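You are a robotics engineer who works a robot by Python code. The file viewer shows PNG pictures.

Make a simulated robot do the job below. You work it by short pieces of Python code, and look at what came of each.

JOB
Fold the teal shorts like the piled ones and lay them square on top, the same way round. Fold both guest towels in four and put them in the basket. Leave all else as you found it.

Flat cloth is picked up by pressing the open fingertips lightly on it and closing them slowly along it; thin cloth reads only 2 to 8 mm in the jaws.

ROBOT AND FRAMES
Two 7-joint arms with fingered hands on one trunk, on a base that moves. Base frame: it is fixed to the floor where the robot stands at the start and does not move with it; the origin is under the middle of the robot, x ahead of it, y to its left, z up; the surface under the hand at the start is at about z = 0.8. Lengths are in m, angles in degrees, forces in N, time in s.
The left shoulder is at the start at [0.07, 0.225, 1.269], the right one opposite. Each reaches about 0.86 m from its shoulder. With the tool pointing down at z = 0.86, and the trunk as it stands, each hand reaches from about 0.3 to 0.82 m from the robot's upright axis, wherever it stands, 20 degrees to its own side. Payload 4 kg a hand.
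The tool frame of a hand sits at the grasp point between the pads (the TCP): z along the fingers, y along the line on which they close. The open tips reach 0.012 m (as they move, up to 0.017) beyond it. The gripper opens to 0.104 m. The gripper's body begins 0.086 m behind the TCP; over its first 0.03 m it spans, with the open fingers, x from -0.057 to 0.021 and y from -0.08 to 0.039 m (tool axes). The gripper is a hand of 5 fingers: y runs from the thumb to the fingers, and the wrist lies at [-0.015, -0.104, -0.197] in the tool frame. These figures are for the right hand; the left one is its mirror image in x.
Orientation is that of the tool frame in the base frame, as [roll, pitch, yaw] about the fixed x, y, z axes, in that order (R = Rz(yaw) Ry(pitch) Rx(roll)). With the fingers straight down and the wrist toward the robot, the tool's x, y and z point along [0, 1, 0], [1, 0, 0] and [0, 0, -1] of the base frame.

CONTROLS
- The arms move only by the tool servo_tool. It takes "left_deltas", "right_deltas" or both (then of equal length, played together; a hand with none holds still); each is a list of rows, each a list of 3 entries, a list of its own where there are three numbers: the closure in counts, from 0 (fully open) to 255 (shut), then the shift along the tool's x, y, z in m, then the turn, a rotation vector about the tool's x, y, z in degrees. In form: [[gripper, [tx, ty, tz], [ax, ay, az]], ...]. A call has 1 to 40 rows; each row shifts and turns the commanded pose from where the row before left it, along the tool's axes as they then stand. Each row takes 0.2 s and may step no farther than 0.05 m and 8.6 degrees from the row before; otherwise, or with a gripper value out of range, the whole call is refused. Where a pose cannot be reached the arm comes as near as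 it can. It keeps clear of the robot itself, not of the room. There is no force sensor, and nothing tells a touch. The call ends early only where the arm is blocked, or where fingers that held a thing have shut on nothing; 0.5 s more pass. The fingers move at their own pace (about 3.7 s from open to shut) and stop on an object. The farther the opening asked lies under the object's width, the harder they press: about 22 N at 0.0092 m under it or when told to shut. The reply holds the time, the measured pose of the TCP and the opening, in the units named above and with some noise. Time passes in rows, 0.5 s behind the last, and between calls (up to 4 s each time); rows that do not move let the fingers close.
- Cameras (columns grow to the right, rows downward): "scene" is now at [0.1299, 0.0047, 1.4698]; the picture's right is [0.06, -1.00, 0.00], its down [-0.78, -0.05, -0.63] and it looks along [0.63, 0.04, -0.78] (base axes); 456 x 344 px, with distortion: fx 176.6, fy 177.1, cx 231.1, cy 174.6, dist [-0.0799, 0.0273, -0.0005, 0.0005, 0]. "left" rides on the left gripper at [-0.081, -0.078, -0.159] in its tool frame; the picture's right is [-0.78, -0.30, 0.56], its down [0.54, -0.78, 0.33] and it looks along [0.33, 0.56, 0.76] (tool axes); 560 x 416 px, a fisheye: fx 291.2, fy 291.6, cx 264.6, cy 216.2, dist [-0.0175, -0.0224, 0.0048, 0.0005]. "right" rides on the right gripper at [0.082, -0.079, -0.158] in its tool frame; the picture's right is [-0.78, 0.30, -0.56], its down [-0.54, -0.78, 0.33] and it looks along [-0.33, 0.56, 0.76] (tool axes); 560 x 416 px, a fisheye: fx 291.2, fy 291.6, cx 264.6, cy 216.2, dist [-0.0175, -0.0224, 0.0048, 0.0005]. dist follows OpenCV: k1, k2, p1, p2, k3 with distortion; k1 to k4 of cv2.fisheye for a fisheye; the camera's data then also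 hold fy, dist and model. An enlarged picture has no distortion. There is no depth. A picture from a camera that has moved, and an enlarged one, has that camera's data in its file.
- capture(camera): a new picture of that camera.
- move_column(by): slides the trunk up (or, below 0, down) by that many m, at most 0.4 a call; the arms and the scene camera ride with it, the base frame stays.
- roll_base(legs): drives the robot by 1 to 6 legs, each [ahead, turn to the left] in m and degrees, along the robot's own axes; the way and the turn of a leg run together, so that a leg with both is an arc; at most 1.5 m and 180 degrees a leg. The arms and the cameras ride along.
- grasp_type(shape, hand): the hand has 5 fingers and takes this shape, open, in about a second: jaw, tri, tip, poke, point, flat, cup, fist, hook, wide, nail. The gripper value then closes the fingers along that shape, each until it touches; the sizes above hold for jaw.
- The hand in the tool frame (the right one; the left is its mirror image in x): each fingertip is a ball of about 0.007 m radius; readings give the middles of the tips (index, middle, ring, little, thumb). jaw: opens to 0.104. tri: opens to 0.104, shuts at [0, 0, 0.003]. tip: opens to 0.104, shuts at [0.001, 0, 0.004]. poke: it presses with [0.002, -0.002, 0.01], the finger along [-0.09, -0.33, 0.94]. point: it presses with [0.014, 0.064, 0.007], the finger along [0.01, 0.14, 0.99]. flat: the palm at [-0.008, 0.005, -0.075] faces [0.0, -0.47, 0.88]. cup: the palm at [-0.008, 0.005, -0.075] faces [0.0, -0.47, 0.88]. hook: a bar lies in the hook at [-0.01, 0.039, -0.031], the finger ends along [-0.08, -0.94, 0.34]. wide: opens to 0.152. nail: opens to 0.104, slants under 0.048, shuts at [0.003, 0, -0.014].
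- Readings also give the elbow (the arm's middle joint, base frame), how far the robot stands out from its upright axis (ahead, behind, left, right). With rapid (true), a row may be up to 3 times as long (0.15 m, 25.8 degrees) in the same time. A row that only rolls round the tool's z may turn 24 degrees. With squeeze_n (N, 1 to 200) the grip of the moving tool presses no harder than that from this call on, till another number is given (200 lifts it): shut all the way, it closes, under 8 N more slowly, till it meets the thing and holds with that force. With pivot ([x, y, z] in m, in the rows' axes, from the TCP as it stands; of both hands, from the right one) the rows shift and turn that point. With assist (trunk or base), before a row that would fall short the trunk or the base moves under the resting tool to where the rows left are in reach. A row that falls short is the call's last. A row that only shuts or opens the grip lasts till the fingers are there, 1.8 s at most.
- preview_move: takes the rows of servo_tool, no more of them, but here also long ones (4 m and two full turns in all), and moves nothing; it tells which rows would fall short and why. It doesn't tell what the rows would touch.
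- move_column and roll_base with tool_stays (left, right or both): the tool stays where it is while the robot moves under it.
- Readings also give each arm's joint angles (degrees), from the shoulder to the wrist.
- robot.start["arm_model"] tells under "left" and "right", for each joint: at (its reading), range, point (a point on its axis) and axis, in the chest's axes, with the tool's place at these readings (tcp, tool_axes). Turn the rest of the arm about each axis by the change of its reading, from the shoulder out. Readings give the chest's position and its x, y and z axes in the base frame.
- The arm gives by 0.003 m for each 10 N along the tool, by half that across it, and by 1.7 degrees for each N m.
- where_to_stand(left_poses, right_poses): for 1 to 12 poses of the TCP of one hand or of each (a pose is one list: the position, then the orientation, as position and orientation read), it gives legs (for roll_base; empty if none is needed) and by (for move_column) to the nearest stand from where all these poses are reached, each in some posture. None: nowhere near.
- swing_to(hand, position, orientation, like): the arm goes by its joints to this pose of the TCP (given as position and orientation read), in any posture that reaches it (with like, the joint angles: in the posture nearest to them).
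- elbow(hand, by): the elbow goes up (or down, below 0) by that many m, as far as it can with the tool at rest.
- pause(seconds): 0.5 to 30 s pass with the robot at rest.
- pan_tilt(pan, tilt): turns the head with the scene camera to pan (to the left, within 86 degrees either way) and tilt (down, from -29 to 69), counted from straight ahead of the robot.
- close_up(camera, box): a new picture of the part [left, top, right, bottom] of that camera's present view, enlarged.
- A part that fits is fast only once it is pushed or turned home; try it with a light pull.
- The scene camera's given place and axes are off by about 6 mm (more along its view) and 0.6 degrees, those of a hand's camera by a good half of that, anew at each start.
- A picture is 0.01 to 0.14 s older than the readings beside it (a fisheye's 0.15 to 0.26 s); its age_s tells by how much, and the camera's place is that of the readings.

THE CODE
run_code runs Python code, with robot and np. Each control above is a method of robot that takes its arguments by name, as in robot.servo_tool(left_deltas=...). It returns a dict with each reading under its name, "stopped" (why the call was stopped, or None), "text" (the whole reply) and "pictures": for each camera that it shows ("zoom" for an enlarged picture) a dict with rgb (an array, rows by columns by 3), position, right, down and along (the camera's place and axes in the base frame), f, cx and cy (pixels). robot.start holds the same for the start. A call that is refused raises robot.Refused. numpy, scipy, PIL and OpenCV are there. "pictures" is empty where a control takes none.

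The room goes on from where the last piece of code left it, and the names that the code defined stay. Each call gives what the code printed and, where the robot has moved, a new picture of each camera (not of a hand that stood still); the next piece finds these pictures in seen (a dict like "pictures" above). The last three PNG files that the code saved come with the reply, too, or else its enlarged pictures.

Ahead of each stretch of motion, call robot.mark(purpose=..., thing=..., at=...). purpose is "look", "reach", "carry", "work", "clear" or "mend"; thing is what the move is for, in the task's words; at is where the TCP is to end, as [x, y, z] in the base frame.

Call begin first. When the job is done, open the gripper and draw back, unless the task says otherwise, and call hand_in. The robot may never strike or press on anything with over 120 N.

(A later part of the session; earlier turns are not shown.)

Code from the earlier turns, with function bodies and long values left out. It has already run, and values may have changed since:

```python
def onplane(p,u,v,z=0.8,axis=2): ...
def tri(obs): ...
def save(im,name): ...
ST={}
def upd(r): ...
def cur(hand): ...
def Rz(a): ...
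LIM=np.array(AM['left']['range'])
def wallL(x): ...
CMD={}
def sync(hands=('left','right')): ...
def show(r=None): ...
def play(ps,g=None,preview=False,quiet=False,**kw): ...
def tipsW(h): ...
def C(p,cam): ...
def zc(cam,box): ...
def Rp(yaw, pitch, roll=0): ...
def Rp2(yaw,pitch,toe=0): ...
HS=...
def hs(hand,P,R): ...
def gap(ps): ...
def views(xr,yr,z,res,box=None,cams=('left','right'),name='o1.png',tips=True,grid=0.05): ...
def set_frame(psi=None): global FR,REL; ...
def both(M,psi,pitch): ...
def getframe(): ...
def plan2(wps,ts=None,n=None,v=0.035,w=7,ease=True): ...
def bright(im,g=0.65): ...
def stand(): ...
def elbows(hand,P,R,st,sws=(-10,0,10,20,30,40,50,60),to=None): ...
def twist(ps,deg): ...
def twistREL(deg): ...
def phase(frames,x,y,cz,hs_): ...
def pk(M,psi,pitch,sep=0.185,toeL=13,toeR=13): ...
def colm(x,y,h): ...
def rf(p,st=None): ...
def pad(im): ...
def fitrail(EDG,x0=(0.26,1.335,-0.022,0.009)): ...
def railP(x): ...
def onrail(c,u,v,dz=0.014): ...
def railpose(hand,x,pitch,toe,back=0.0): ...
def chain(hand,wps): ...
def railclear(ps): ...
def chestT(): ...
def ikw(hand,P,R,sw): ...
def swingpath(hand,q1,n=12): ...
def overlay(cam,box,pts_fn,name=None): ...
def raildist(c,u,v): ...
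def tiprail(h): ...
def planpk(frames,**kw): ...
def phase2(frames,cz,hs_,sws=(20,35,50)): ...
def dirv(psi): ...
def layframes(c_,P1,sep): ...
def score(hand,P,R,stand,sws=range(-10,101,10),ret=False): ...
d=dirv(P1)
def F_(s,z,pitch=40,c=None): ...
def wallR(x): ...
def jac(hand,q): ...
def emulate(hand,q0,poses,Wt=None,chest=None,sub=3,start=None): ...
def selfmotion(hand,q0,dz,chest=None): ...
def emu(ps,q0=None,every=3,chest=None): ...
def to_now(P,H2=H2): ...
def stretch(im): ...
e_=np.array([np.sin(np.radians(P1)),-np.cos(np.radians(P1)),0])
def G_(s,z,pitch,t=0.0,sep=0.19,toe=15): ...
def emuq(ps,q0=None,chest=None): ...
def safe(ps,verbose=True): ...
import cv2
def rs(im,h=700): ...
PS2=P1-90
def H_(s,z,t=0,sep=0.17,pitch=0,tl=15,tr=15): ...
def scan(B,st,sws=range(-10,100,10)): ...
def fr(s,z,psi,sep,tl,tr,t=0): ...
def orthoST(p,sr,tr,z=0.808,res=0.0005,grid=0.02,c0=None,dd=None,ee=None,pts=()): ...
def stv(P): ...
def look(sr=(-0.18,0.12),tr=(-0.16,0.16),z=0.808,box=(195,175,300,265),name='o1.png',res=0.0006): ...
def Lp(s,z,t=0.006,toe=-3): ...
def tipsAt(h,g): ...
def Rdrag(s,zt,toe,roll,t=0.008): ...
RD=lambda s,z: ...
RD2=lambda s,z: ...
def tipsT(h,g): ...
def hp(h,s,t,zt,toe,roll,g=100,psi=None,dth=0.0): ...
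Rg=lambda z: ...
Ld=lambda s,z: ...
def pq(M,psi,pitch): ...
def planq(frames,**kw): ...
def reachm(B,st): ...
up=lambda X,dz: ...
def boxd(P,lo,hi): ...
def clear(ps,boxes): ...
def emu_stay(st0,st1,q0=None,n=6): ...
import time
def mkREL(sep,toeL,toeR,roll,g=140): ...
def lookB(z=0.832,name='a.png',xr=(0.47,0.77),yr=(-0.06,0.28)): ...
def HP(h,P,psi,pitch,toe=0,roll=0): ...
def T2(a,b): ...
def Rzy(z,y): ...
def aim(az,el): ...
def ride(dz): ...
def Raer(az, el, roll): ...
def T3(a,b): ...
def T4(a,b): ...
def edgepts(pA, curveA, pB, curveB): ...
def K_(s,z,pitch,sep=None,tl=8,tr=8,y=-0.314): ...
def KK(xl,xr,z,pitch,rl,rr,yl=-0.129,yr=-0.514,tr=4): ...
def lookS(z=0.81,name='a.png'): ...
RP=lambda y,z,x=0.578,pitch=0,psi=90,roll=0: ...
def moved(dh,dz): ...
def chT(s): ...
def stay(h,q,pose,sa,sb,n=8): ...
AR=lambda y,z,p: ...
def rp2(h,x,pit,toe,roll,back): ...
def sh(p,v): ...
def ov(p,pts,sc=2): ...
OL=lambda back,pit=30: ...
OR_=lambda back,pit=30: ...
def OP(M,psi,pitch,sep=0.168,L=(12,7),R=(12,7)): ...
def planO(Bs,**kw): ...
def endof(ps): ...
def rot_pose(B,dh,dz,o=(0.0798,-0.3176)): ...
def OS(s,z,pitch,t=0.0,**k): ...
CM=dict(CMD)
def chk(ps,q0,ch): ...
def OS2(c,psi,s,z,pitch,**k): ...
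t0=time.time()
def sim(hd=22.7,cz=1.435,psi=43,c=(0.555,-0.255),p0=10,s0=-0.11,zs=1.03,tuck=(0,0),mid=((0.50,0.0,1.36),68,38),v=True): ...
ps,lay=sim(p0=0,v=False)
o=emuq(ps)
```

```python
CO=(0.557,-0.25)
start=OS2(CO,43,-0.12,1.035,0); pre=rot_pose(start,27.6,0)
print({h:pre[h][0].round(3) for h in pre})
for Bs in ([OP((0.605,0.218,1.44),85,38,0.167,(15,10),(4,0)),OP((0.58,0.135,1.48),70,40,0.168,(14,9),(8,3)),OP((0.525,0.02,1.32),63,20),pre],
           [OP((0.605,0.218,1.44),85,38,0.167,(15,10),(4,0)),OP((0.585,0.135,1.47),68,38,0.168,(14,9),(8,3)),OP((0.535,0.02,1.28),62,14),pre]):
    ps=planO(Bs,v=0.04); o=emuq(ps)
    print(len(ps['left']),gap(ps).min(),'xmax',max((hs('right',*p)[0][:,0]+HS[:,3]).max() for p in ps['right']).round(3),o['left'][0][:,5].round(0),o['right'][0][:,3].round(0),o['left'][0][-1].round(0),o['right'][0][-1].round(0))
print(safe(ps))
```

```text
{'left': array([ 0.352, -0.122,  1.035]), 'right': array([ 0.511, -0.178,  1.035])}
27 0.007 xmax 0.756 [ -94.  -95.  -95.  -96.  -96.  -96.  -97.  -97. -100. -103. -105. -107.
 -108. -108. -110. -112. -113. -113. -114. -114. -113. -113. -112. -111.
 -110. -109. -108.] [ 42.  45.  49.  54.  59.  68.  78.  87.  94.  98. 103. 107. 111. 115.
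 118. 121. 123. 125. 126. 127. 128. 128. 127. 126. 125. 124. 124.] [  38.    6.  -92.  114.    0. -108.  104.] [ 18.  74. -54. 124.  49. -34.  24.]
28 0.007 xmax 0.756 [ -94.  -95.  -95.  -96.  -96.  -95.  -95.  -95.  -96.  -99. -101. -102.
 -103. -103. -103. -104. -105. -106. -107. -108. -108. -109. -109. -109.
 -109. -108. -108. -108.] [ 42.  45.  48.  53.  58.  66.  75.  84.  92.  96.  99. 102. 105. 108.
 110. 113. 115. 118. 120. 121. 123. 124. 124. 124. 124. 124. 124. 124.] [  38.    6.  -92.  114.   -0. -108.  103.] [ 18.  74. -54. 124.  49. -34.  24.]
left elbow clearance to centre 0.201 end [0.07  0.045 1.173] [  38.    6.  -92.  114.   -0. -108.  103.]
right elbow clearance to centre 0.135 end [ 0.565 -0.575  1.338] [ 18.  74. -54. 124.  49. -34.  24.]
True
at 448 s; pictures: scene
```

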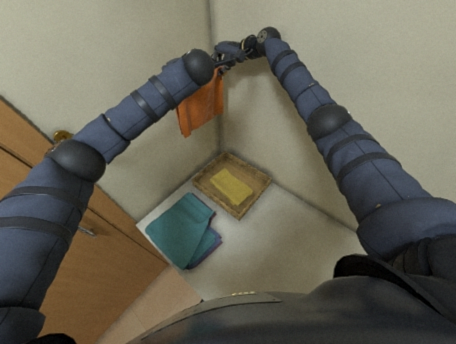

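```python
robot.mark(purpose='carry',thing='orange guest towel',at=pre['right'][0].round(3).tolist())
r=play(ps,squeeze_n=200)
```

```text
left [ 0.3515 -0.1224  1.0368] [179.8, 7.0, 148.6] w 0.0 g 255 err mm [-0.8 -0.5  1.8] q [40.8, 5.9, -94.5, 114.6, 2.6, -108.1, 106.4] elb [0.079, 0.054, 1.184]
right [ 0.5087 -0.1774  1.0367] [179.7, -7.1, 172.4] w 0.0 g 255 err mm [-2.   0.3  1.7] q [20.0, 74.6, -56.1, 124.0, 47.5, -33.8, 25.6] elb [0.567, -0.575, 1.341]
base [0.0803, -0.3173, 50.3] chest [0.0795, -0.3182, 1.4352] t 454.0
at 454 s; pictures: scene, right, left
```

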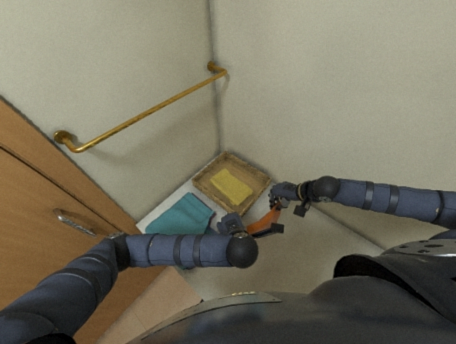

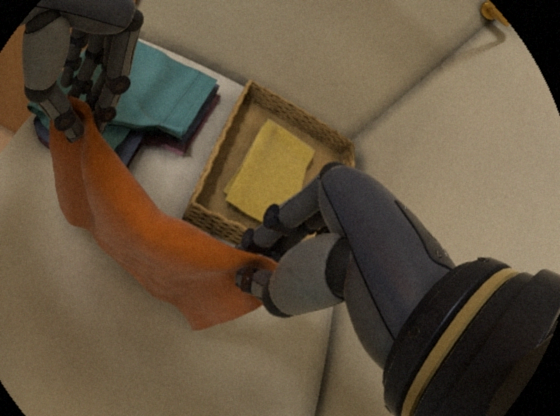

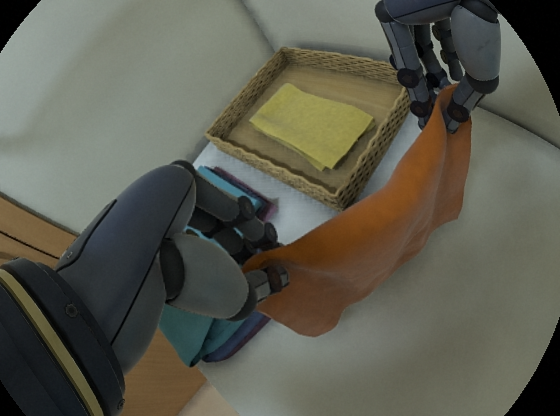

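```python
zl=C(zc('left',[220,70,500,350]),'left'); zr=C(zc('right',[30,80,300,350]),'right')
save(cv2.resize(stretch(zl['rgb']),None,fx=2,fy=2,interpolation=cv2.INTER_CUBIC),'a.png'); save(cv2.resize(stretch(zr['rgb']),None,fx=2,fy=2,interpolation=cv2.INTER_CUBIC),'b.png')
q0={h:np.array(ST[h+'_joint angles']) for h in ('left','right')}
CM=dict(CMD)
for dz in (-0.10,-0.13,-0.16):
    q=dict(q0); q['right'],E=selfmotion('right',q0['right'],dz)
    B,ch=moved(-27.6,0); CMD.update(B)
    lay=planO([OS2(CO,43,-0.11,1.012,0),OS2(CO,43,-0.072,0.98,0),OS2(CO,43,-0.017,0.935,0),OS2(CO,43,0.043,0.88,0),OS2(CO,43,0.10,0.83,0)],n=16)
    print(dz,E.round(3),chk({h:[B[h]]+lay[h] for h in lay},q,ch)); CMD.update(CM)
```

```text
-0.1 [ 0.489 -0.594  1.241] ({'left': array([ 42.4077363 ,   6.50810017, -93.64192946,  57.28681756,
         5.74425632, -50.08632106, 100.80280913]), 'right': array([ 30.88512592,  14.2442309 , -33.16709405,  41.78655916,
        61.67448347, -36.55241727, -39.9652003 ])}, np.float64(7.50604448666256), np.float64(0.07815717254514787))
-0.13 [ 0.461 -0.589  1.211] ({'left': array([ 42.4077363 ,   6.50810017, -93.64192946,  57.28681756,
         5.74425632, -50.08632106, 100.80280913]), 'right': array([ 29.83952469,  12.49939607, -27.43922661,  41.7838987 ,
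        57.6528738 , -38.40602099, -41.74877892])}, np.float64(7.50604448666256), np.float64(0.09533403867724244))
-0.16 [ 0.428 -0.575  1.181] ({'left': array([ 42.4077363 ,   6.50810017, -93.64192946,  57.28681756,
         5.74425632, -50.08632106, 100.80280913]), 'right': array([ 28.85800003,  10.34656274, -20.83821237,  41.78088707,
        53.03777268, -40.46871353, -43.99417964])}, np.float64(7.50604448666256), np.float64(0.12158130716265192))
at 456 s; pictures: a.png, b.png
```

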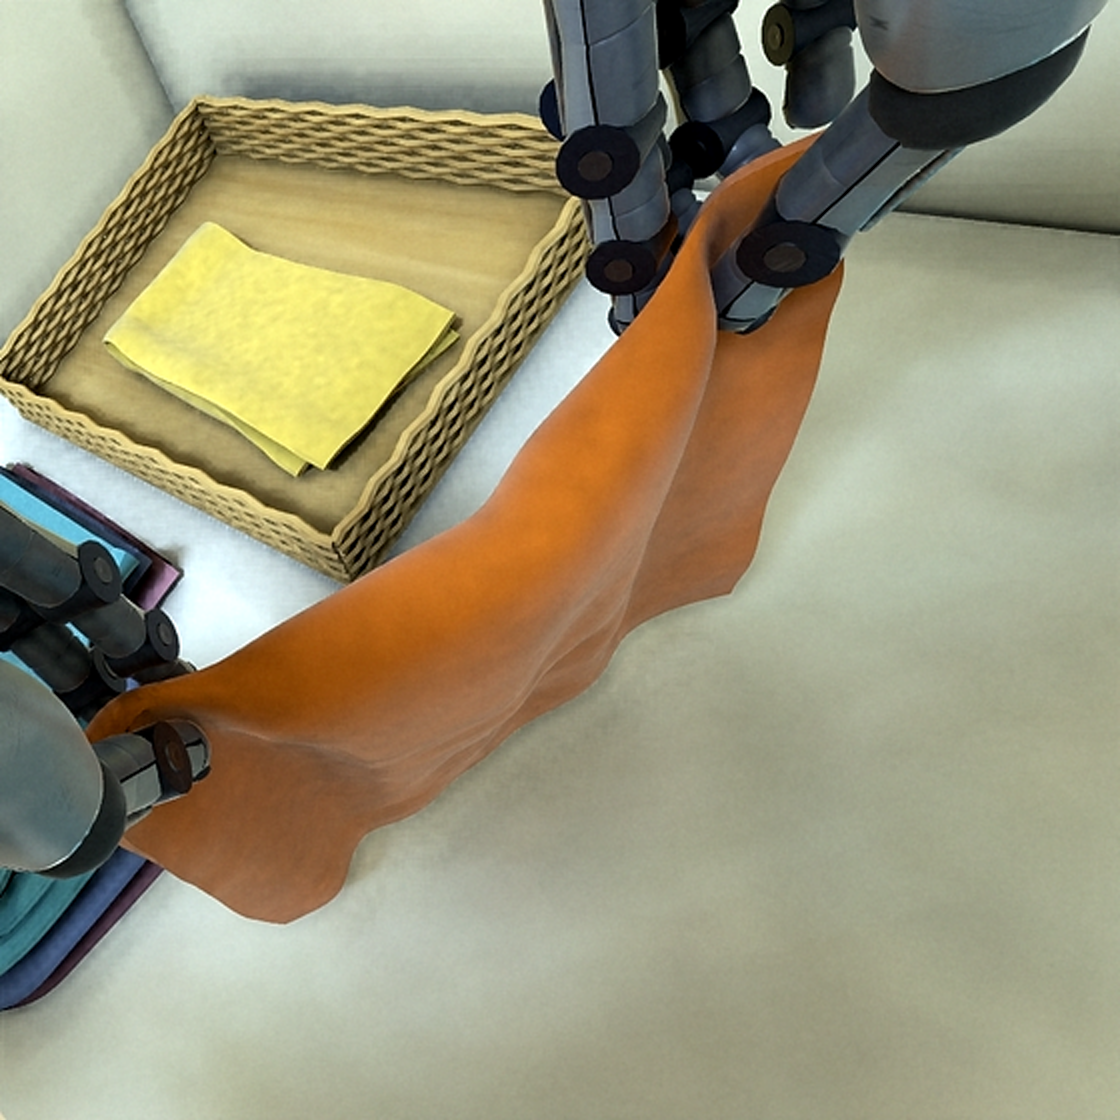

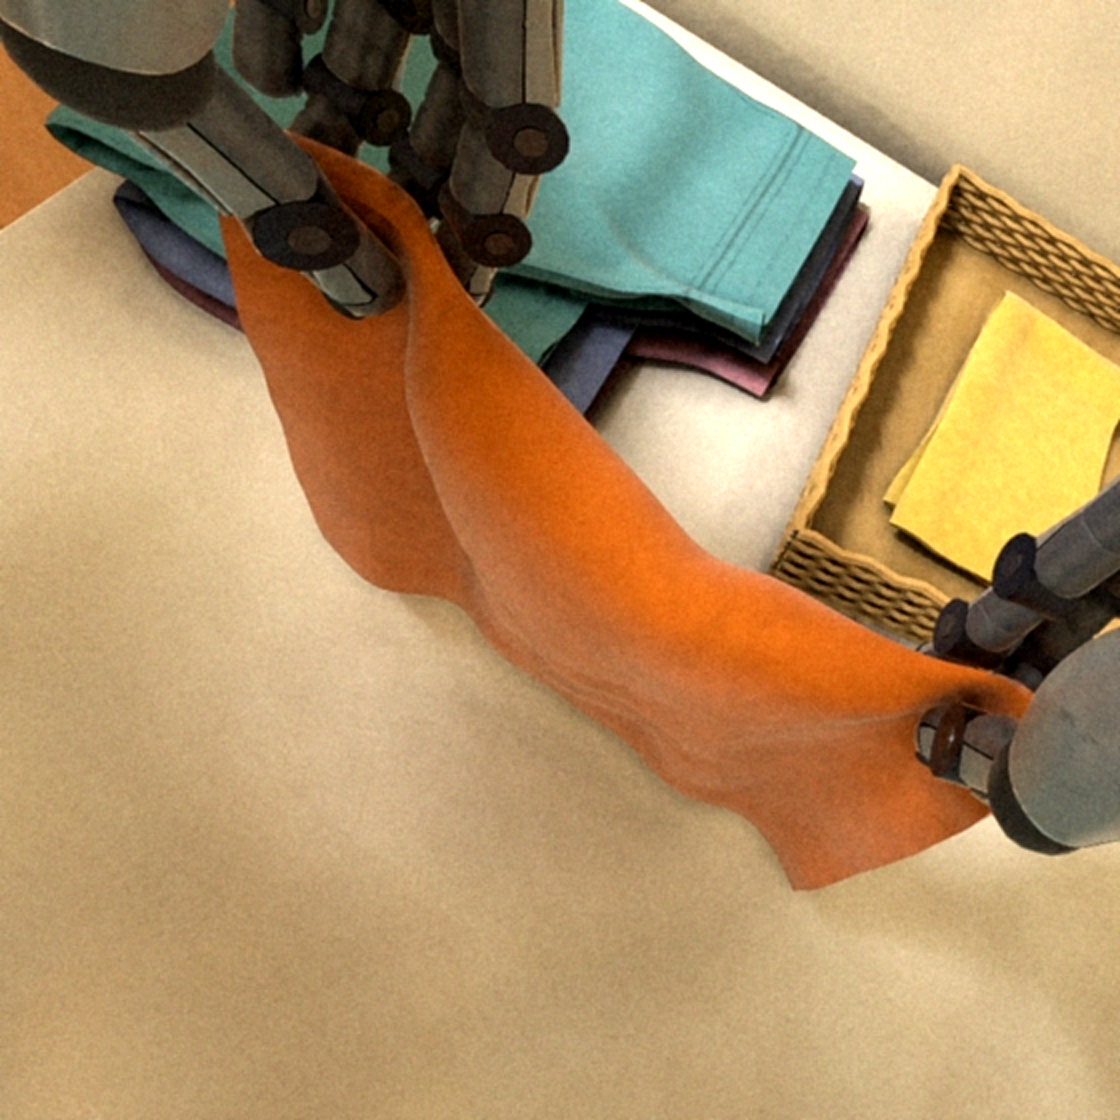

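```python
Mo=(cur('left')[0]+cur('right')[0])/2; Fo=Rz(np.radians(70.6))
loc=lambda X:(Fo.T@(np.array(X)-Mo)).round(4)
for nm,(a,b) in {'kink':((472,518),(705,555)),'hemR':((732,593),(796,890)),'hemL':((285,922),(375,585)),'notchL':((365,835),(455,603)),'notchR':((625,637),(745,812))}.items():
    X,res=tri([(zl,a[0]/2,a[1]/2),(zr,b[0]/2,b[1]/2)]); print(nm,X.round(3),loc(X),res)
topl=[(200,670),(280,625),(350,580),(420,540),(472,518),(520,455),(570,395),(620,335),(670,265),(705,200)]
topr=[(410,200),(445,255),(490,315),(540,370),(600,435),(660,505),(705,555),(770,575),(850,622),(920,652),(1000,675)]
E=edgepts(zl,np.array(topl)/2,zr,np.array(topr)/2)
print([ (loc(e[:3]).tolist(),e[3]) for e in E])
```

```text
kink [ 0.44  -0.158  1.02 ] [-0.0042 -0.0116 -0.0172] [0.0006 0.0006]
hemR [ 0.531 -0.203  0.831] [-0.017  -0.1129 -0.2062] [0.0015 0.0015]
hemL [ 0.271 -0.073  0.645] [ 0.0198  0.1752 -0.3913] [0.0021 0.0021]
notchL [ 0.356 -0.131  0.835] [-0.0066  0.0761 -0.202 ] [0.001 0.001]
notchR [ 0.501 -0.175  0.813] [-0.0004 -0.0751 -0.2233] [0.0022 0.0022]
[([0.012, 0.0679, -0.0178], np.float64(0.0)), ([0.0093, 0.0426, -0.0228], np.float64(0.0)), ([0.0008, 0.0216, -0.0128], np.float64(0.0)), ([-0.0043, 0.0028, -0.0088], np.float64(0.0)), ([-0.0047, -0.0111, -0.0168], np.float64(0.001)), ([-0.0262, -0.0102, 0.0362], np.float64(0.0)), ([-0.0379, -0.0101, 0.0633], np.float64(0.0)), ([-0.0455, -0.0096, 0.0813], np.float64(0.0)), ([-0.0525, -0.0078, 0.0992], np.float64(0.0)), ([-0.0567, -0.005, 0.1102], np.float64(0.0))]
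at 456 s; pictures: none, as the robot has not moved
```

```python
robot.mark(purpose='carry',thing='orange guest towel',at=start['right'][0].round(3).tolist())
r=upd(robot.elbow(hand='right',by=-0.13)); print(r['stopped'],ST['right_elbow'],ST['right_joint angles'])
E=np.array(ST['right_elbow']); Et=Rz(np.radians(-27.6))@(E-[0.0798,-0.3176,0])+[0.0798,-0.3176,0]; print(Et.round(3),Et[1]-wallR(Et[0]))
if Et[1]-wallR(Et[0])>0.08 and not r['stopped']:
    r=upd(robot.roll_base(legs=[[0,-27.6]])); print(r['stopped']); sync(); show(r)
```

```text
None [0.459, -0.588, 1.21] [-13.4, 46.9, -6.7, 124.0, 52.2, -60.0, -3.5]
[ 0.291 -0.733  1.21 ] 0.0966173531258312
None
left [ 0.4117 -0.2716  1.0368] [179.8, 7.0, 120.9] w 0.0 g 255 err mm [0. 0. 0.] q [40.7, 5.9, -94.5, 114.6, 2.6, -108.0, 106.3] elb [0.251, 0.012, 1.184]
right [ 0.5246 -0.3938  1.0371] [-180.0, -7.0, 144.8] w 0.0 g 255 err mm [0. 0. 0.] q [-13.2, 47.0, -6.9, 124.1, 52.2, -60.0, -3.3] elb [0.291, -0.733, 1.21]
base [0.0772, -0.3165, 22.2] chest [0.0797, -0.3186, 1.4357] t 460.5
at 461 s; pictures: scene, right, left
```

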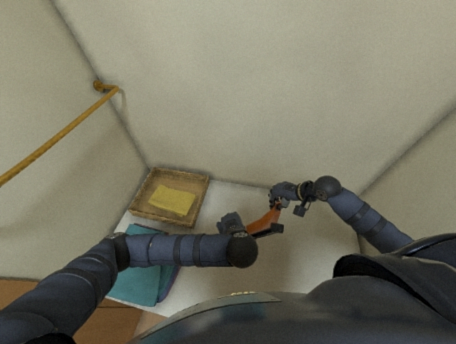

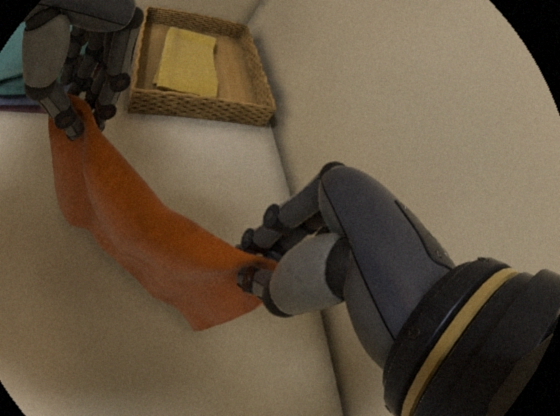

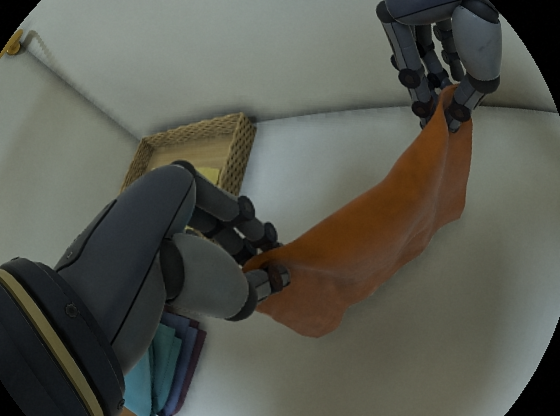

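```python
c_=np.array([CO[0],CO[1],0.0])
OS=lambda s,z,p=0,sep=0.177,**k: OS2(CO,43,s,z,p,sep=sep,**k)
robot.mark(purpose='work',thing='orange guest towel',at=OS(0.098,0.83)['right'][0].round(3).tolist())
ps=planO([OS(-0.10,1.014),OS(-0.062,0.981),OS(-0.01,0.935)],n=9)
if safe(ps): r=play(ps)
pics=look(sr=(-0.16,0.10),box=(215,190,300,260))
```

```text
left elbow clearance to centre 0.3 end [0.236 0.055 1.194] [ 42.  14. -94.  95.   4. -80. 104.]
right elbow clearance to centre 0.101 end [ 0.346 -0.63   1.155] [  8.  31. -22.  92.  48. -54. -16.]
left [ 0.4891 -0.1914  0.9352] [179.8, 7.1, 121.0] w 0.0 g 255 err mm [-0.2  0.7  0.2] q [41.5, 14.2, -93.2, 95.1, 3.0, -80.4, 103.7] elb [0.234, 0.056, 1.192]
right [ 0.6106 -0.3217  0.9351] [-180.0, -7.0, 144.8] w 0.0 g 255 err mm [ 0.6 -0.2  0.1] q [8.1, 31.5, -22.3, 92.4, 48.2, -53.7, -15.4] elb [0.347, -0.631, 1.156]
base [0.0772, -0.3165, 22.3] chest [0.0796, -0.3181, 1.4354] t 463.8
at 464 s; pictures: scene, right, left, o1.png
```

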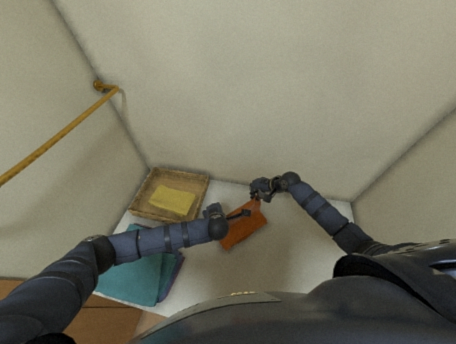

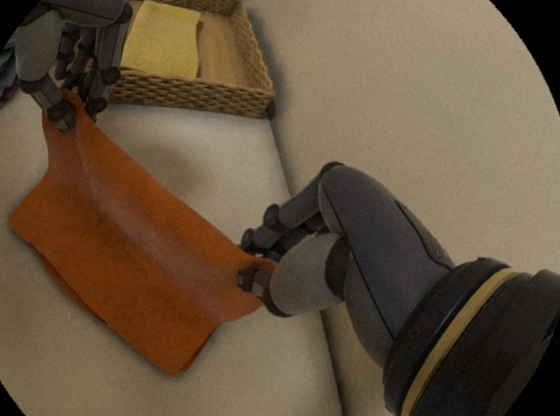

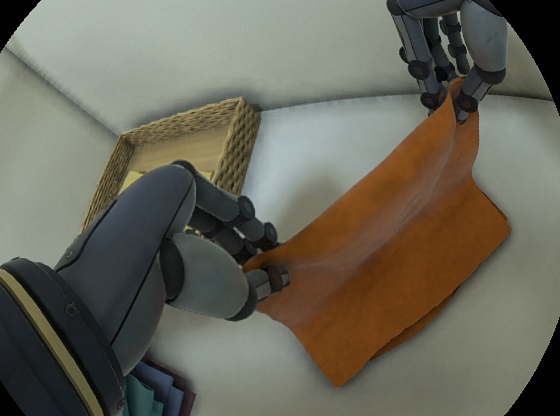

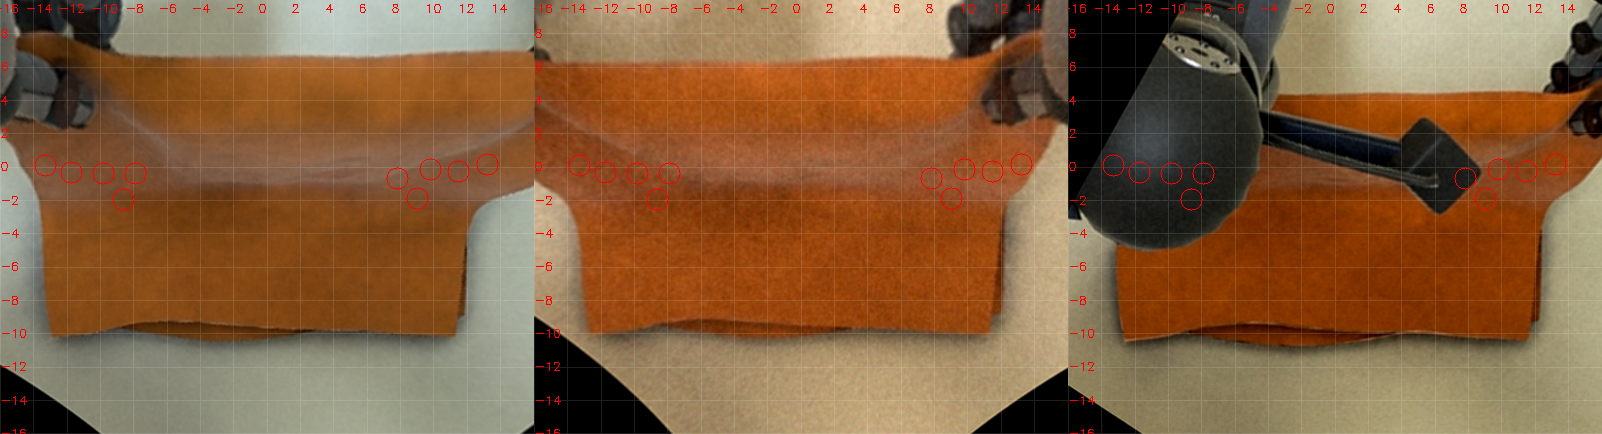

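```python
zl=C(zc('left',[100,80,330,230]),'left'); zr=C(zc('right',[90,0,340,250]),'right')
save(cv2.resize(stretch(zl['rgb']),None,fx=2,fy=2,interpolation=cv2.INTER_CUBIC),'a.png'); save(cv2.resize(stretch(zr['rgb']),None,fx=2,fy=2,interpolation=cv2.INTER_CUBIC),'b.png')
Lp_,Rp_=pics[0],pics[1]
for u,v in [(275,109),(330,101),(400,96),(520,98)]: print('L',onplane(Lp_,u,v).round(3))
for u,v in [(273,125),(283,165),(292,195),(330,335),(343,405)]: print('R',onplane(Rp_,u,v).round(3))
```

```text
L [ 0.775 -0.082  0.8  ]
L [ 0.771 -0.176  0.8  ]
L [ 0.765 -0.283  0.8  ]
L [ 0.757 -0.478  0.8  ]
R [ 0.783 -0.071  0.8  ]
R [ 0.777 -0.151  0.8  ]
R [ 0.776 -0.202  0.8  ]
R [ 0.773 -0.409  0.8  ]
R [ 0.765 -0.515  0.8  ]
at 464 s; pictures: a.png, b.png
```

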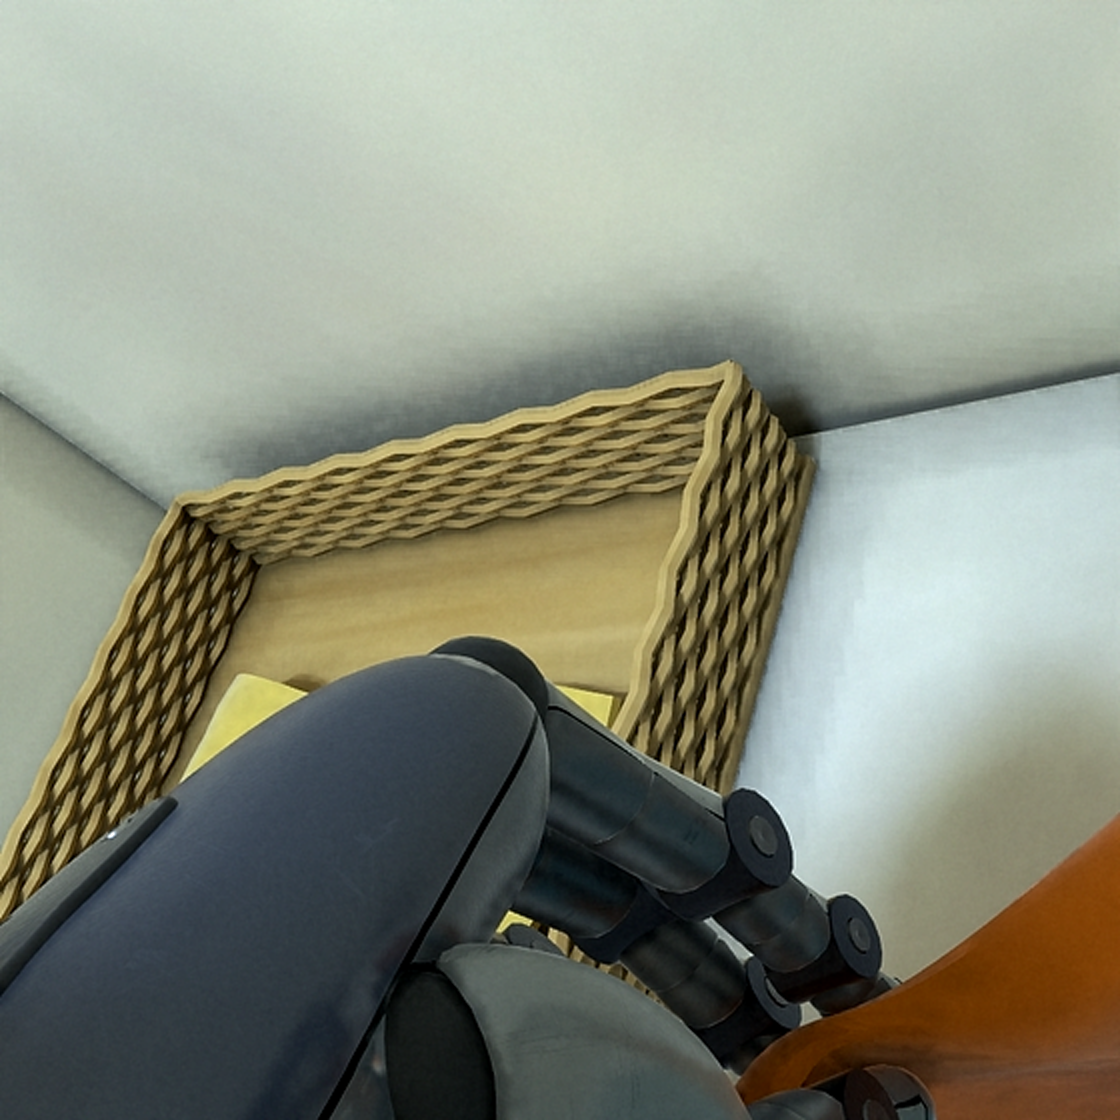

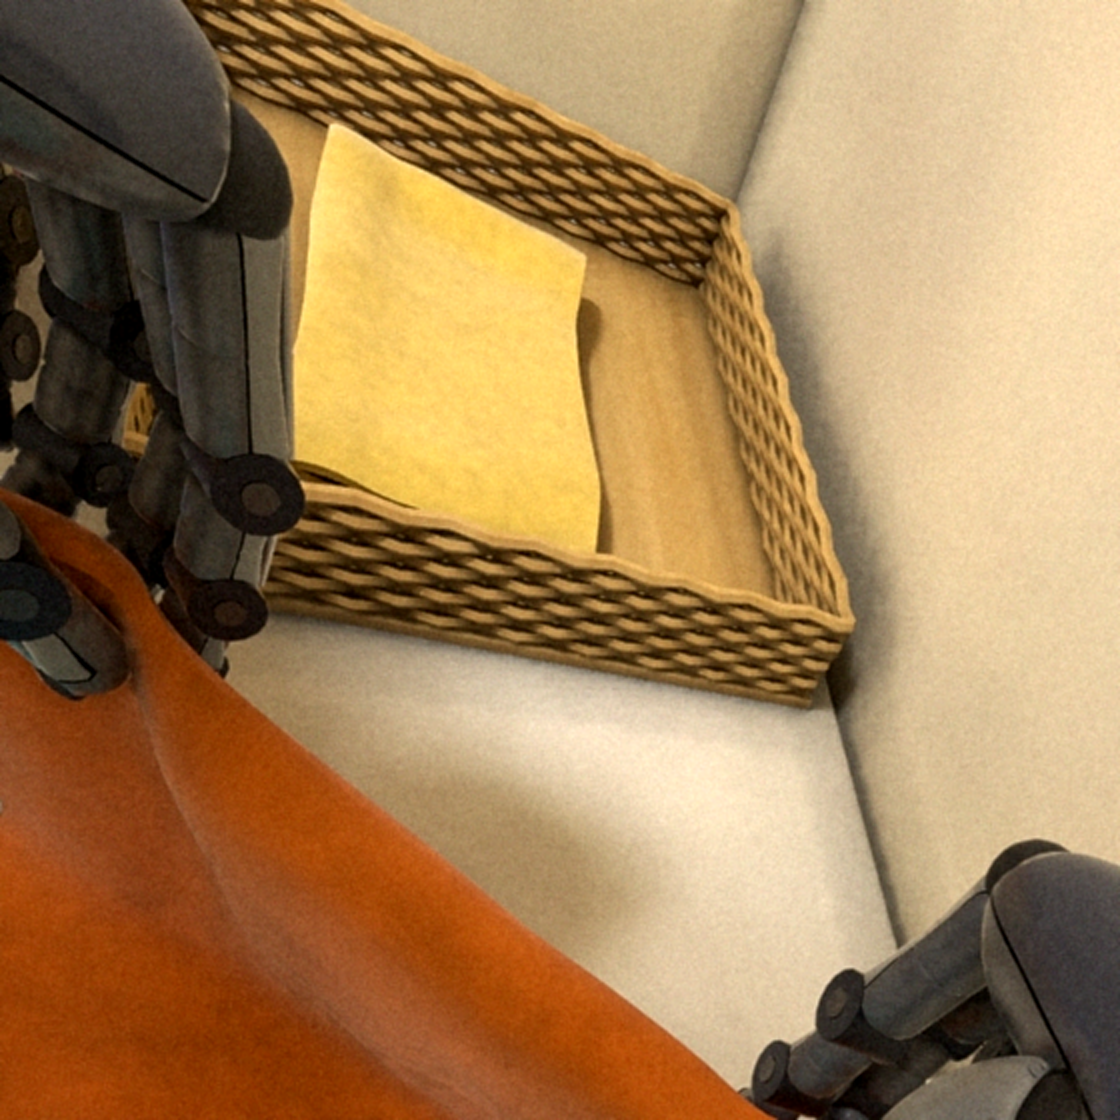

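```python
print('rim corner',tri([(zl,733/2,362/2),(zr,854/2,622/2)]),'foot',tri([(zl,817/2,462/2),(zr,808/2,708/2)]))
for u,v in [(305,487),(420,520),(560,560),(700,592)]: print('rim',onplane(zr,u/2,v/2,z=0.857).round(3))
for u,v in [(272,612),(500,650)]: print('foot',onplane(zr,u/2,v/2,z=0.80).round(3))
def tipsAtPose(h,P,R,half):
    T=np.array([[0.006,half,0.004],[-0.011,half,0.004],[-0.027,half+0.001,0],[-0.042,half+0.003,-0.012],[0,-half,0.003],[-0.046,half+0.016,-0.035]])*([-1,1,1] if h=='left' else 1)
    return T@R.T+P
for s,z,p,half in [(0.085,0.832,8,0.008),(0.09,0.832,8,0.016),(0.095,0.85,12,0.018)]:
    B=OS(s,z,p,t=0) if False else OS(s,z,p)
    print(s,z,p,'left max y',tipsAtPose('left',*B['left'],half)[[3,5]].round(3).tolist(),'right max x',tipsAtPose('right',*B['right'],half)[[3,5]].round(3).tolist())
```

```text
rim corner (array([ 0.76144395, -0.05340549,  0.85358509]), array([0., 0.])) foot (array([ 0.7667742 , -0.05512892,  0.79335915]), array([0.0002, 0.0002]))
rim [ 0.53  -0.052  0.857]
rim [ 0.566 -0.056  0.857]
rim [ 0.616 -0.06   0.857]
rim [ 0.676 -0.06   0.857]
foot [ 0.518 -0.056  0.8  ]
foot [ 0.603 -0.056  0.8  ]
0.085 0.832 8 left max y [[0.545, -0.085, 0.841], [0.55, -0.075, 0.866]] right max x [[0.72, -0.273, 0.841], [0.731, -0.269, 0.866]]
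0.09 0.832 8 left max y [[0.556, -0.078, 0.843], [0.561, -0.068, 0.867]] right max x [[0.729, -0.263, 0.843], [0.739, -0.259, 0.867]]
0.095 0.85 12 left max y [[0.56, -0.074, 0.863], [0.564, -0.065, 0.888]] right max x [[0.733, -0.259, 0.863], [0.742, -0.255, 0.888]]
at 464 s; pictures: none, as the robot has not moved
```

```python
ps=planO([OS(0.042,0.884,3),OS(0.085,0.833,6)],n=8)
if safe(ps):
    r=play(ps,quiet=True)
    robot.mark(purpose='clear',thing='orange guest towel',at=OS(0.085,0.915,16)['right'][0].round(3).tolist())
    ps=planO([OS(0.091,0.835,8),OS(0.101,0.856,13),OS(0.099,0.88,16),OS(0.085,0.915,16)],n=10,ts=[0.4,0.63,0.8,1])
    if safe(ps) and not r['stopped']:
        gg=[225,210,200,195,195,195,195,190,180,170]
        r=play(ps,g={'left':gg,'right':gg})
pics=look(sr=(-0.14,0.16),box=(205,175,295,255))
```

```text
left elbow clearance to centre 0.301 end [0.244 0.019 1.182] [ 40.   8. -95.  62.  -5. -56. 107.]
right elbow clearance to centre 0.209 end [ 0.395 -0.519  1.15 ] [ 24.  16. -27.  50.  63. -34. -46.]
left elbow clearance to centre 0.305 end [0.244 0.049 1.196] [ 43.  13. -96.  80. -11. -73. 107.]
right elbow clearance to centre 0.263 end [ 0.365 -0.57   1.143] [ 15.  22. -23.  73.  59. -35. -38.]
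left [ 0.5587 -0.1265  0.915 ] [164.5, 3.6, 119.7] w 0.0357 g 170 err mm [-0.1  0.8  0. ] q [42.7, 12.8, -95.5, 80.6, -11.1, -72.8, 106.8] elb [0.242, 0.05, 1.195]
right [ 0.6802 -0.2575  0.915 ] [164.5, -3.5, 146.6] w 0.0347 g 170 err mm [ 0.7 -0.7  0. ] q [15.2, 22.2, -22.7, 73.4, 59.0, -35.1, -37.8] elb [0.366, -0.571, 1.143]
base [0.0772, -0.3165, 22.3] chest [0.0799, -0.318, 1.4358] t 468.5
at 468 s; pictures: scene, right, left, o1.png
```

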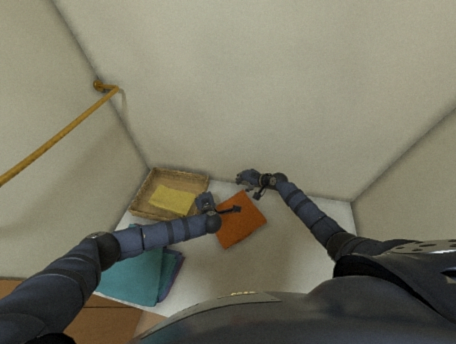

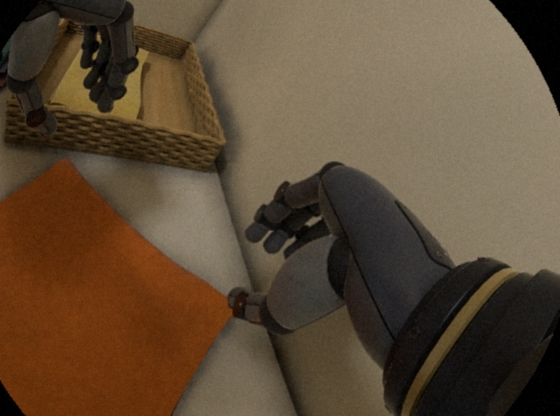

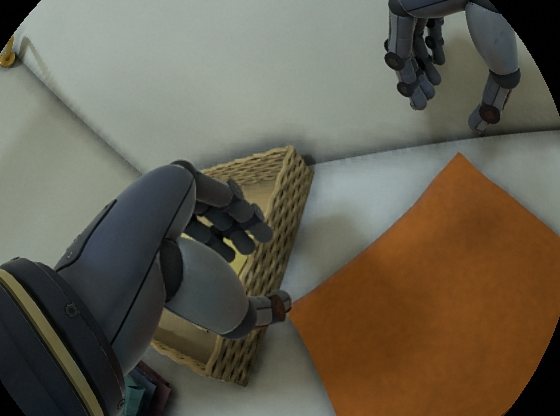

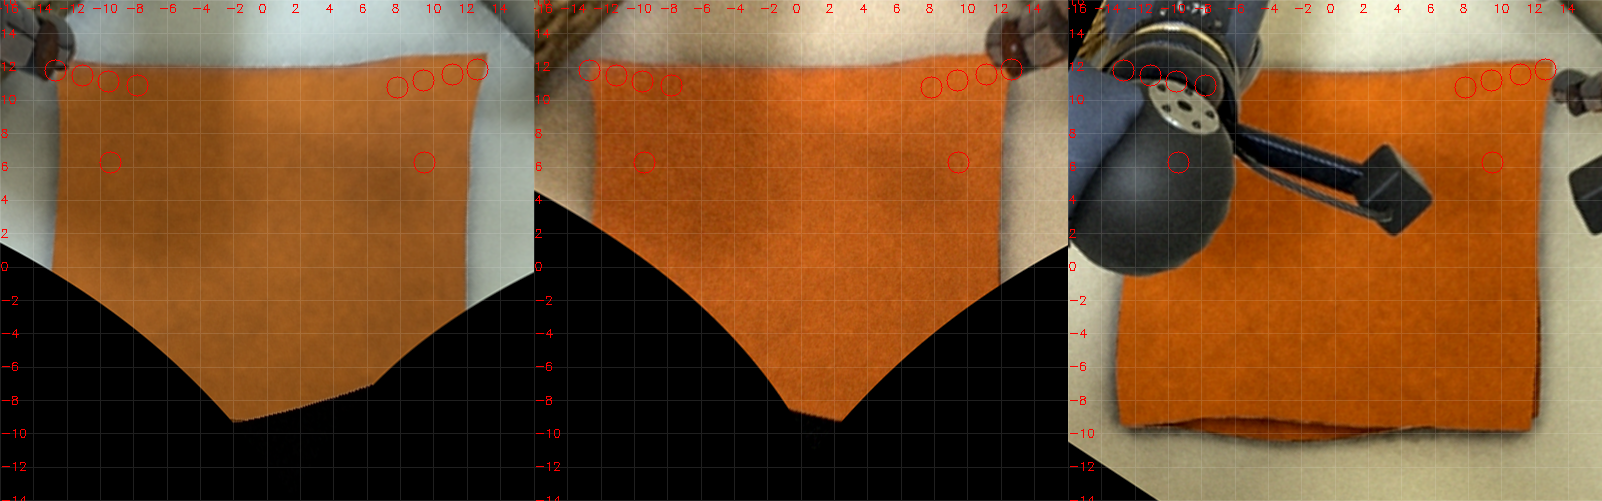

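```python
T0o=0.0115
GLo=hp('left',0.094,T0o+0.002,0.8125,12,9); GRo=hp('right',-0.069,T0o-0.002,0.8125,9,9)
print(GLo[0].round(4),GRo[0].round(4),gap({'left':[GLo],'right':[GRo]}))
Mg=(GLo[0]+GRo[0])/2; Fg=Rz(np.radians(PS2))
REL={h:(Fg.T@(p[0]-Mg),Fg.T@p[1]) for h,p in (('left',GLo),('right',GRo))}
for cz in (1.25,1.28,1.31,1.34,1.38,1.435):
    st=(0.0799,-0.318,22.3,cz)
    print(cz,'grip',reachm({'left':GLo,'right':GRo},st),'lift',reachm(pq(Mg+[0,0,0.17],-40,20),st),*[ (p,reachm(pq((0.668,0.105,0.975),-4,p),st),reachm(pq((0.575,0.11,0.86),-4,p-18),st)) for p in (30,40)])
```

```text
[ 0.635  -0.1958  0.817 ] [ 0.513 -0.304  0.817] [0.03]
1.25 grip [(24, 43), (19, 115)] lift [(46, 82), (12, 131)] (30, [(53, 55), (16, 66)], [(58, 60), (13, 64)]) (40, [(53, 56), (15, 64)], [(60, 62), (11, 62)])
1.28 grip [(20, 35), (20, 111)] lift [(45, 80), (15, 128)] (30, [(49, 51), (15, 62)], [(53, 55), (12, 59)]) (40, [(49, 51), (13, 60)], [(55, 57), (9, 57)])
1.31 grip [(15, 23), (24, 106)] lift [(44, 77), (17, 125)] (30, [(44, 46), (14, 58)], [(47, 49), (10, 53)]) (40, [(43, 45), (12, 54)], [(48, 50), (7, 50)])
1.34 grip [(-99, None), (26, 101)] lift [(43, 73), (18, 121)] (30, [(37, 39), (12, 52)], [(38, 40), (7, 46)]) (40, [(35, 37), (10, 48)], [(39, 41), (4, 41)])
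1.38 grip [(-99, None), (30, 93)] lift [(40, 68), (19, 116)] (30, [(23, 25), (9, 43)], [(20, 22), (2, 32)]) (40, [(17, 19), (5, 36)], [(20, 22), (-2, 21)])
1.435 grip [(-99, None), (34, 80)] lift [(36, 57), (25, 107)] (30, [(-99, None), (0, 19)], [(-99, None), (-99, None)]) (40, [(-99, None), (-99, None)], [(-99, None), (-99, None)])
at 468 s; pictures: none, as the robot has not moved
```

```python
CM=dict(CMD); s_now=stand()
def hovO(B,dz): return {h:(P+[0,0,dz],R) for h,(P,R) in B.items()}
GB={'left':GLo,'right':GRo}
def rep(name,ps,q,ch):
    o=emuq(ps,q0=q,chest=ch); qn={}
    s=name+' gap %.3f'%gap(ps).min()
    for h,(Q,E) in o.items():
        qn[h]=Q[-1]; m=np.minimum(Q-LIM[:,0],LIM[:,1]-Q).min(0)
        cl=min((E[:,1]-wallR(E[:,0])).min(),(wallL(E[:,0])-E[:,1]).min(),(0.77-E[:,0]).min())
        s+='\n   %s q %s margin %d(j%d) wall %.3f E %s'%(h,Q[-1].round(0).tolist(),m.min(),m.argmin()+1,cl,E[-1].round(2).tolist())
    print(s); CMD.update(endof(ps)); return qn
def simB(cz=1.265):
    CMD.update(CM); q={}; sb=(s_now[0],s_now[1],s_now[2],cz); ch=chT(sb)
    for h in ('left','right'):
        q[h],Es=stay(h,ST[h+'_joint angles'],CMD[h],s_now,sb); print(h,q[h].round(0),Es[-1].round(3))
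    mid=OP(c_+0.045*d+0.0*e_+[0,0,0.915],-2,8,0.172,(12,8),(11,8))
    ps=planO([mid,hovO(GB,0.045),GB]); print(len(ps['left'])); q=rep('swing',ps,q,ch)
    ps2=planq([(Mg+[0,0,0.09],-45,8),((0.60,-0.15,0.995),-25,25),((0.64,0.0,1.005),-9,34),((0.672,0.105,1.0),-5,36)]); q=rep('carry',ps2,q,ch)
    ps3=planq([((0.655,0.107,0.955),-5,34),((0.60,0.112,0.895),-5,28),((0.57,0.115,0.862),-5,22)]); q=rep('lay',ps3,q,ch)
    CMD.update(CM); return ps
ps=simB()
```

```text
left [ 54.  18. -87. 107.   2. -93.  94.] [0.267 0.093 1.078]
right [ 19.  28. -17. 100.  48. -58. -13.] [ 0.391 -0.597  0.993]
20
swing gap 0.030
   left q [63.0, -0.0, -89.0, 40.0, 110.0, -49.0, -55.0] margin 22(j2) wall 0.202 E [0.34, 0.01, 1.12]
   right q [-12.0, -10.0, -21.0, 114.0, -49.0, -86.0, 75.0] margin 11(j2) wall 0.232 E [0.16, -0.46, 0.94]
carry gap 0.026
   left q [56.0, 38.0, -52.0, 55.0, 127.0, -35.0, -72.0] margin 26(j2) wall 0.154 E [0.2, 0.18, 1.12]
   right q [35.0, -23.0, -39.0, 65.0, -58.0, -67.0, 67.0] margin 0(j2) wall 0.365 E [0.35, -0.3, 1.03]
lay gap 0.030
   left q [44.0, 45.0, -56.0, 59.0, 126.0, -35.0, -72.0] margin 36(j5) wall 0.167 E [0.14, 0.19, 1.1]
   right q [26.0, -23.0, -49.0, 59.0, -51.0, -70.0, 81.0] margin 0(j2) wall 0.428 E [0.31, -0.31, 1.0]
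at 468 s; pictures: none, as the robot has not moved
```

```python
def simB(cz=1.265,up=0.0):
    CMD.update(CM); q={h:np.array(ST[h+'_joint angles']) for h in CMD}; sb=(s_now[0],s_now[1],s_now[2],cz); ch=chT(sb)
    for h in ('left','right'):
        q[h],Es=stay(h,q[h],CMD[h],s_now,sb)
    if up: q['right'],E=selfmotion('right',q['right'],up,chest=ch); print('raised',q['right'].round(0),E.round(3))
    mid=OP(c_+0.045*d+0.0*e_+[0,0,0.915],-2,8,0.172,(12,8),(11,8))
    ps=planO([mid,hovO(GB,0.045),GB]); q=rep('swing',ps,q,ch)
    ps2=planq([(Mg+[0,0,0.09],-45,8),((0.60,-0.15,0.995),-25,25),((0.64,0.0,1.005),-9,34),((0.672,0.105,1.0),-5,36)]); q=rep('carry',ps2,q,ch)
    ps3=planq([((0.655,0.107,0.955),-5,34),((0.60,0.112,0.895),-5,28),((0.57,0.115,0.862),-5,22)]); q=rep('lay',ps3,q,ch)
    CMD.update(CM); return ps
for up in (0.06,0.11): simB(up=up)
```

```text
raised [ 29.  43. -39. 100.  53. -44.   2.] [ 0.435 -0.651  1.054]
swing gap 0.030
   left q [63.0, -0.0, -89.0, 40.0, 110.0, -49.0, -55.0] margin 22(j2) wall 0.202 E [0.34, 0.01, 1.12]
   right q [-3.0, 8.0, -36.0, 114.0, -35.0, -101.0, 91.0] margin 7(j6) wall 0.172 E [0.24, -0.53, 0.94]
carry gap 0.026
   left q [56.0, 38.0, -52.0, 55.0, 127.0, -35.0, -72.0] margin 26(j2) wall 0.154 E [0.2, 0.18, 1.12]
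   right q [44.0, -15.0, -55.0, 65.0, -42.0, -76.0, 75.0] margin 0(j6) wall 0.297 E [0.4, -0.32, 1.05]
lay gap 0.030
   left q [44.0, 45.0, -56.0, 59.0, 126.0, -35.0, -72.0] margin 36(j5) wall 0.167 E [0.14, 0.19, 1.1]
   right q [32.0, -19.0, -58.0, 59.0, -42.0, -75.0, 86.0] margin 3(j2) wall 0.375 E [0.34, -0.32, 1.01]
raised [ 41.  51. -58. 100.  53. -34.  13.] [ 0.464 -0.669  1.104]
swing gap 0.030
   left q [63.0, -0.0, -89.0, 40.0, 110.0, -49.0, -55.0] margin 22(j2) wall 0.202 E [0.34, 0.01, 1.12]
   right q [6.0, 18.0, -47.0, 114.0, -24.0, -108.0, 103.0] margin 0(j6) wall 0.150 E [0.31, -0.56, 0.95]
carry gap 0.026
   left q [56.0, 38.0, -52.0, 55.0, 127.0, -35.0, -72.0] margin 26(j2) wall 0.154 E [0.2, 0.18, 1.12]
   right q [44.0, -15.0, -55.0, 65.0, -42.0, -76.0, 75.0] margin 0(j6) wall 0.270 E [0.4, -0.32, 1.05]
lay gap 0.030
   left q [44.0, 45.0, -56.0, 59.0, 126.0, -35.0, -72.0] margin 36(j5) wall 0.167 E [0.14, 0.19, 1.1]
   right q [32.0, -19.0, -58.0, 59.0, -42.0, -75.0, 86.0] margin 3(j2) wall 0.375 E [0.34, -0.32, 1.01]
at 468 s; pictures: none, as the robot has not moved
```

```python
robot.mark(purpose='reach',thing='orange guest towel',at=GRo[0].round(3).tolist())
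r=upd(robot.move_column(by=round(1.27-stand()[3],3),tool_stays='both')); print(r['stopped']); show(r)
mid=OP(c_+0.045*d+0.0*e_+[0,0,0.912],-2,8,0.172,(12,8),(11,8))
ps=planO([mid,hovO(GB,0.035)]); print(len(ps['left']),safe(ps))
```

```text
None
left [ 0.5589 -0.1264  0.9162] [164.4, 3.6, 119.6] w 0.0357 g 170 err mm [0.1 0.9 1.2] q [54.3, 18.2, -88.1, 106.3, 2.2, -91.7, 95.4] elb [0.267, 0.094, 1.087]
right [ 0.6806 -0.257   0.9153] [164.6, -3.5, 146.6] w 0.0347 g 170 err mm [ 1.1 -0.2  0.3] q [18.3, 27.9, -17.3, 99.3, 48.2, -57.1, -14.2] elb [0.389, -0.595, 0.999]
base [0.0772, -0.3165, 22.3] chest [0.0797, -0.318, 1.2726] t 471.4
left elbow clearance to centre 0.204 end [0.342 0.026 1.142] [ 67.   2. -92.  46. 112. -49. -51.]
right elbow clearance to centre 0.122 end [ 0.152 -0.441  0.957] [-12. -13. -20. 118. -51. -88.  69.]
18 True
at 471 s; pictures: scene
```

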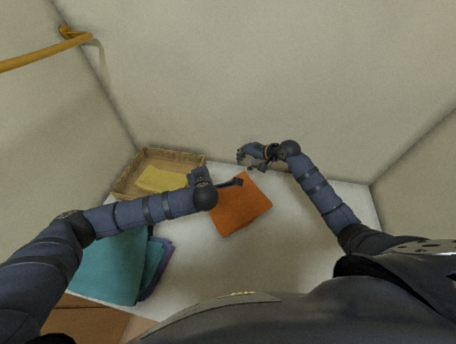

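```python
n=len(ps['left']); gg=np.r_[np.linspace(170,100,9)[1:],[100]*(n-8)]
r=play(ps,g={'left':gg,'right':gg})
pics=look(sr=(-0.14,0.16),box=(195,155,290,245))
for h in ('left','right'): print(h,[stv(t).tolist() for t in tipsW(h)])
```

```text
left [ 0.6352 -0.1948  0.8522] [178.0, 8.9, 30.9] w 0.0615 g 100 err mm [0.2 1.  0.2] q [66.5, 2.7, -90.8, 47.0, 110.8, -49.0, -50.4] elb [0.34, 0.028, 1.138]
right [ 0.5134 -0.3044  0.8521] [178.2, -9.1, 52.1] w 0.0628 g 100 err mm [ 0.4 -0.4  0.1] q [-4.5, 2.9, -31.0, 118.1, -39.8, -101.5, 82.4] elb [0.224, -0.509, 0.94]
base [0.0772, -0.3165, 22.3] chest [0.0795, -0.3176, 1.2701] t 475.6
left [[0.0807, 0.049, 0.8505], [0.0977, 0.054, 0.8489], [0.1125, 0.0566, 0.8491], [0.1299, 0.0619, 0.8588], [0.1028, -0.025, 0.8478]]
right [[-0.0563, 0.0486, 0.8505], [-0.0723, 0.0496, 0.8486], [-0.0907, 0.0529, 0.8487], [-0.1053, 0.0573, 0.8588], [-0.0761, -0.0298, 0.848]]
at 476 s; pictures: scene, right, left, o1.png
```

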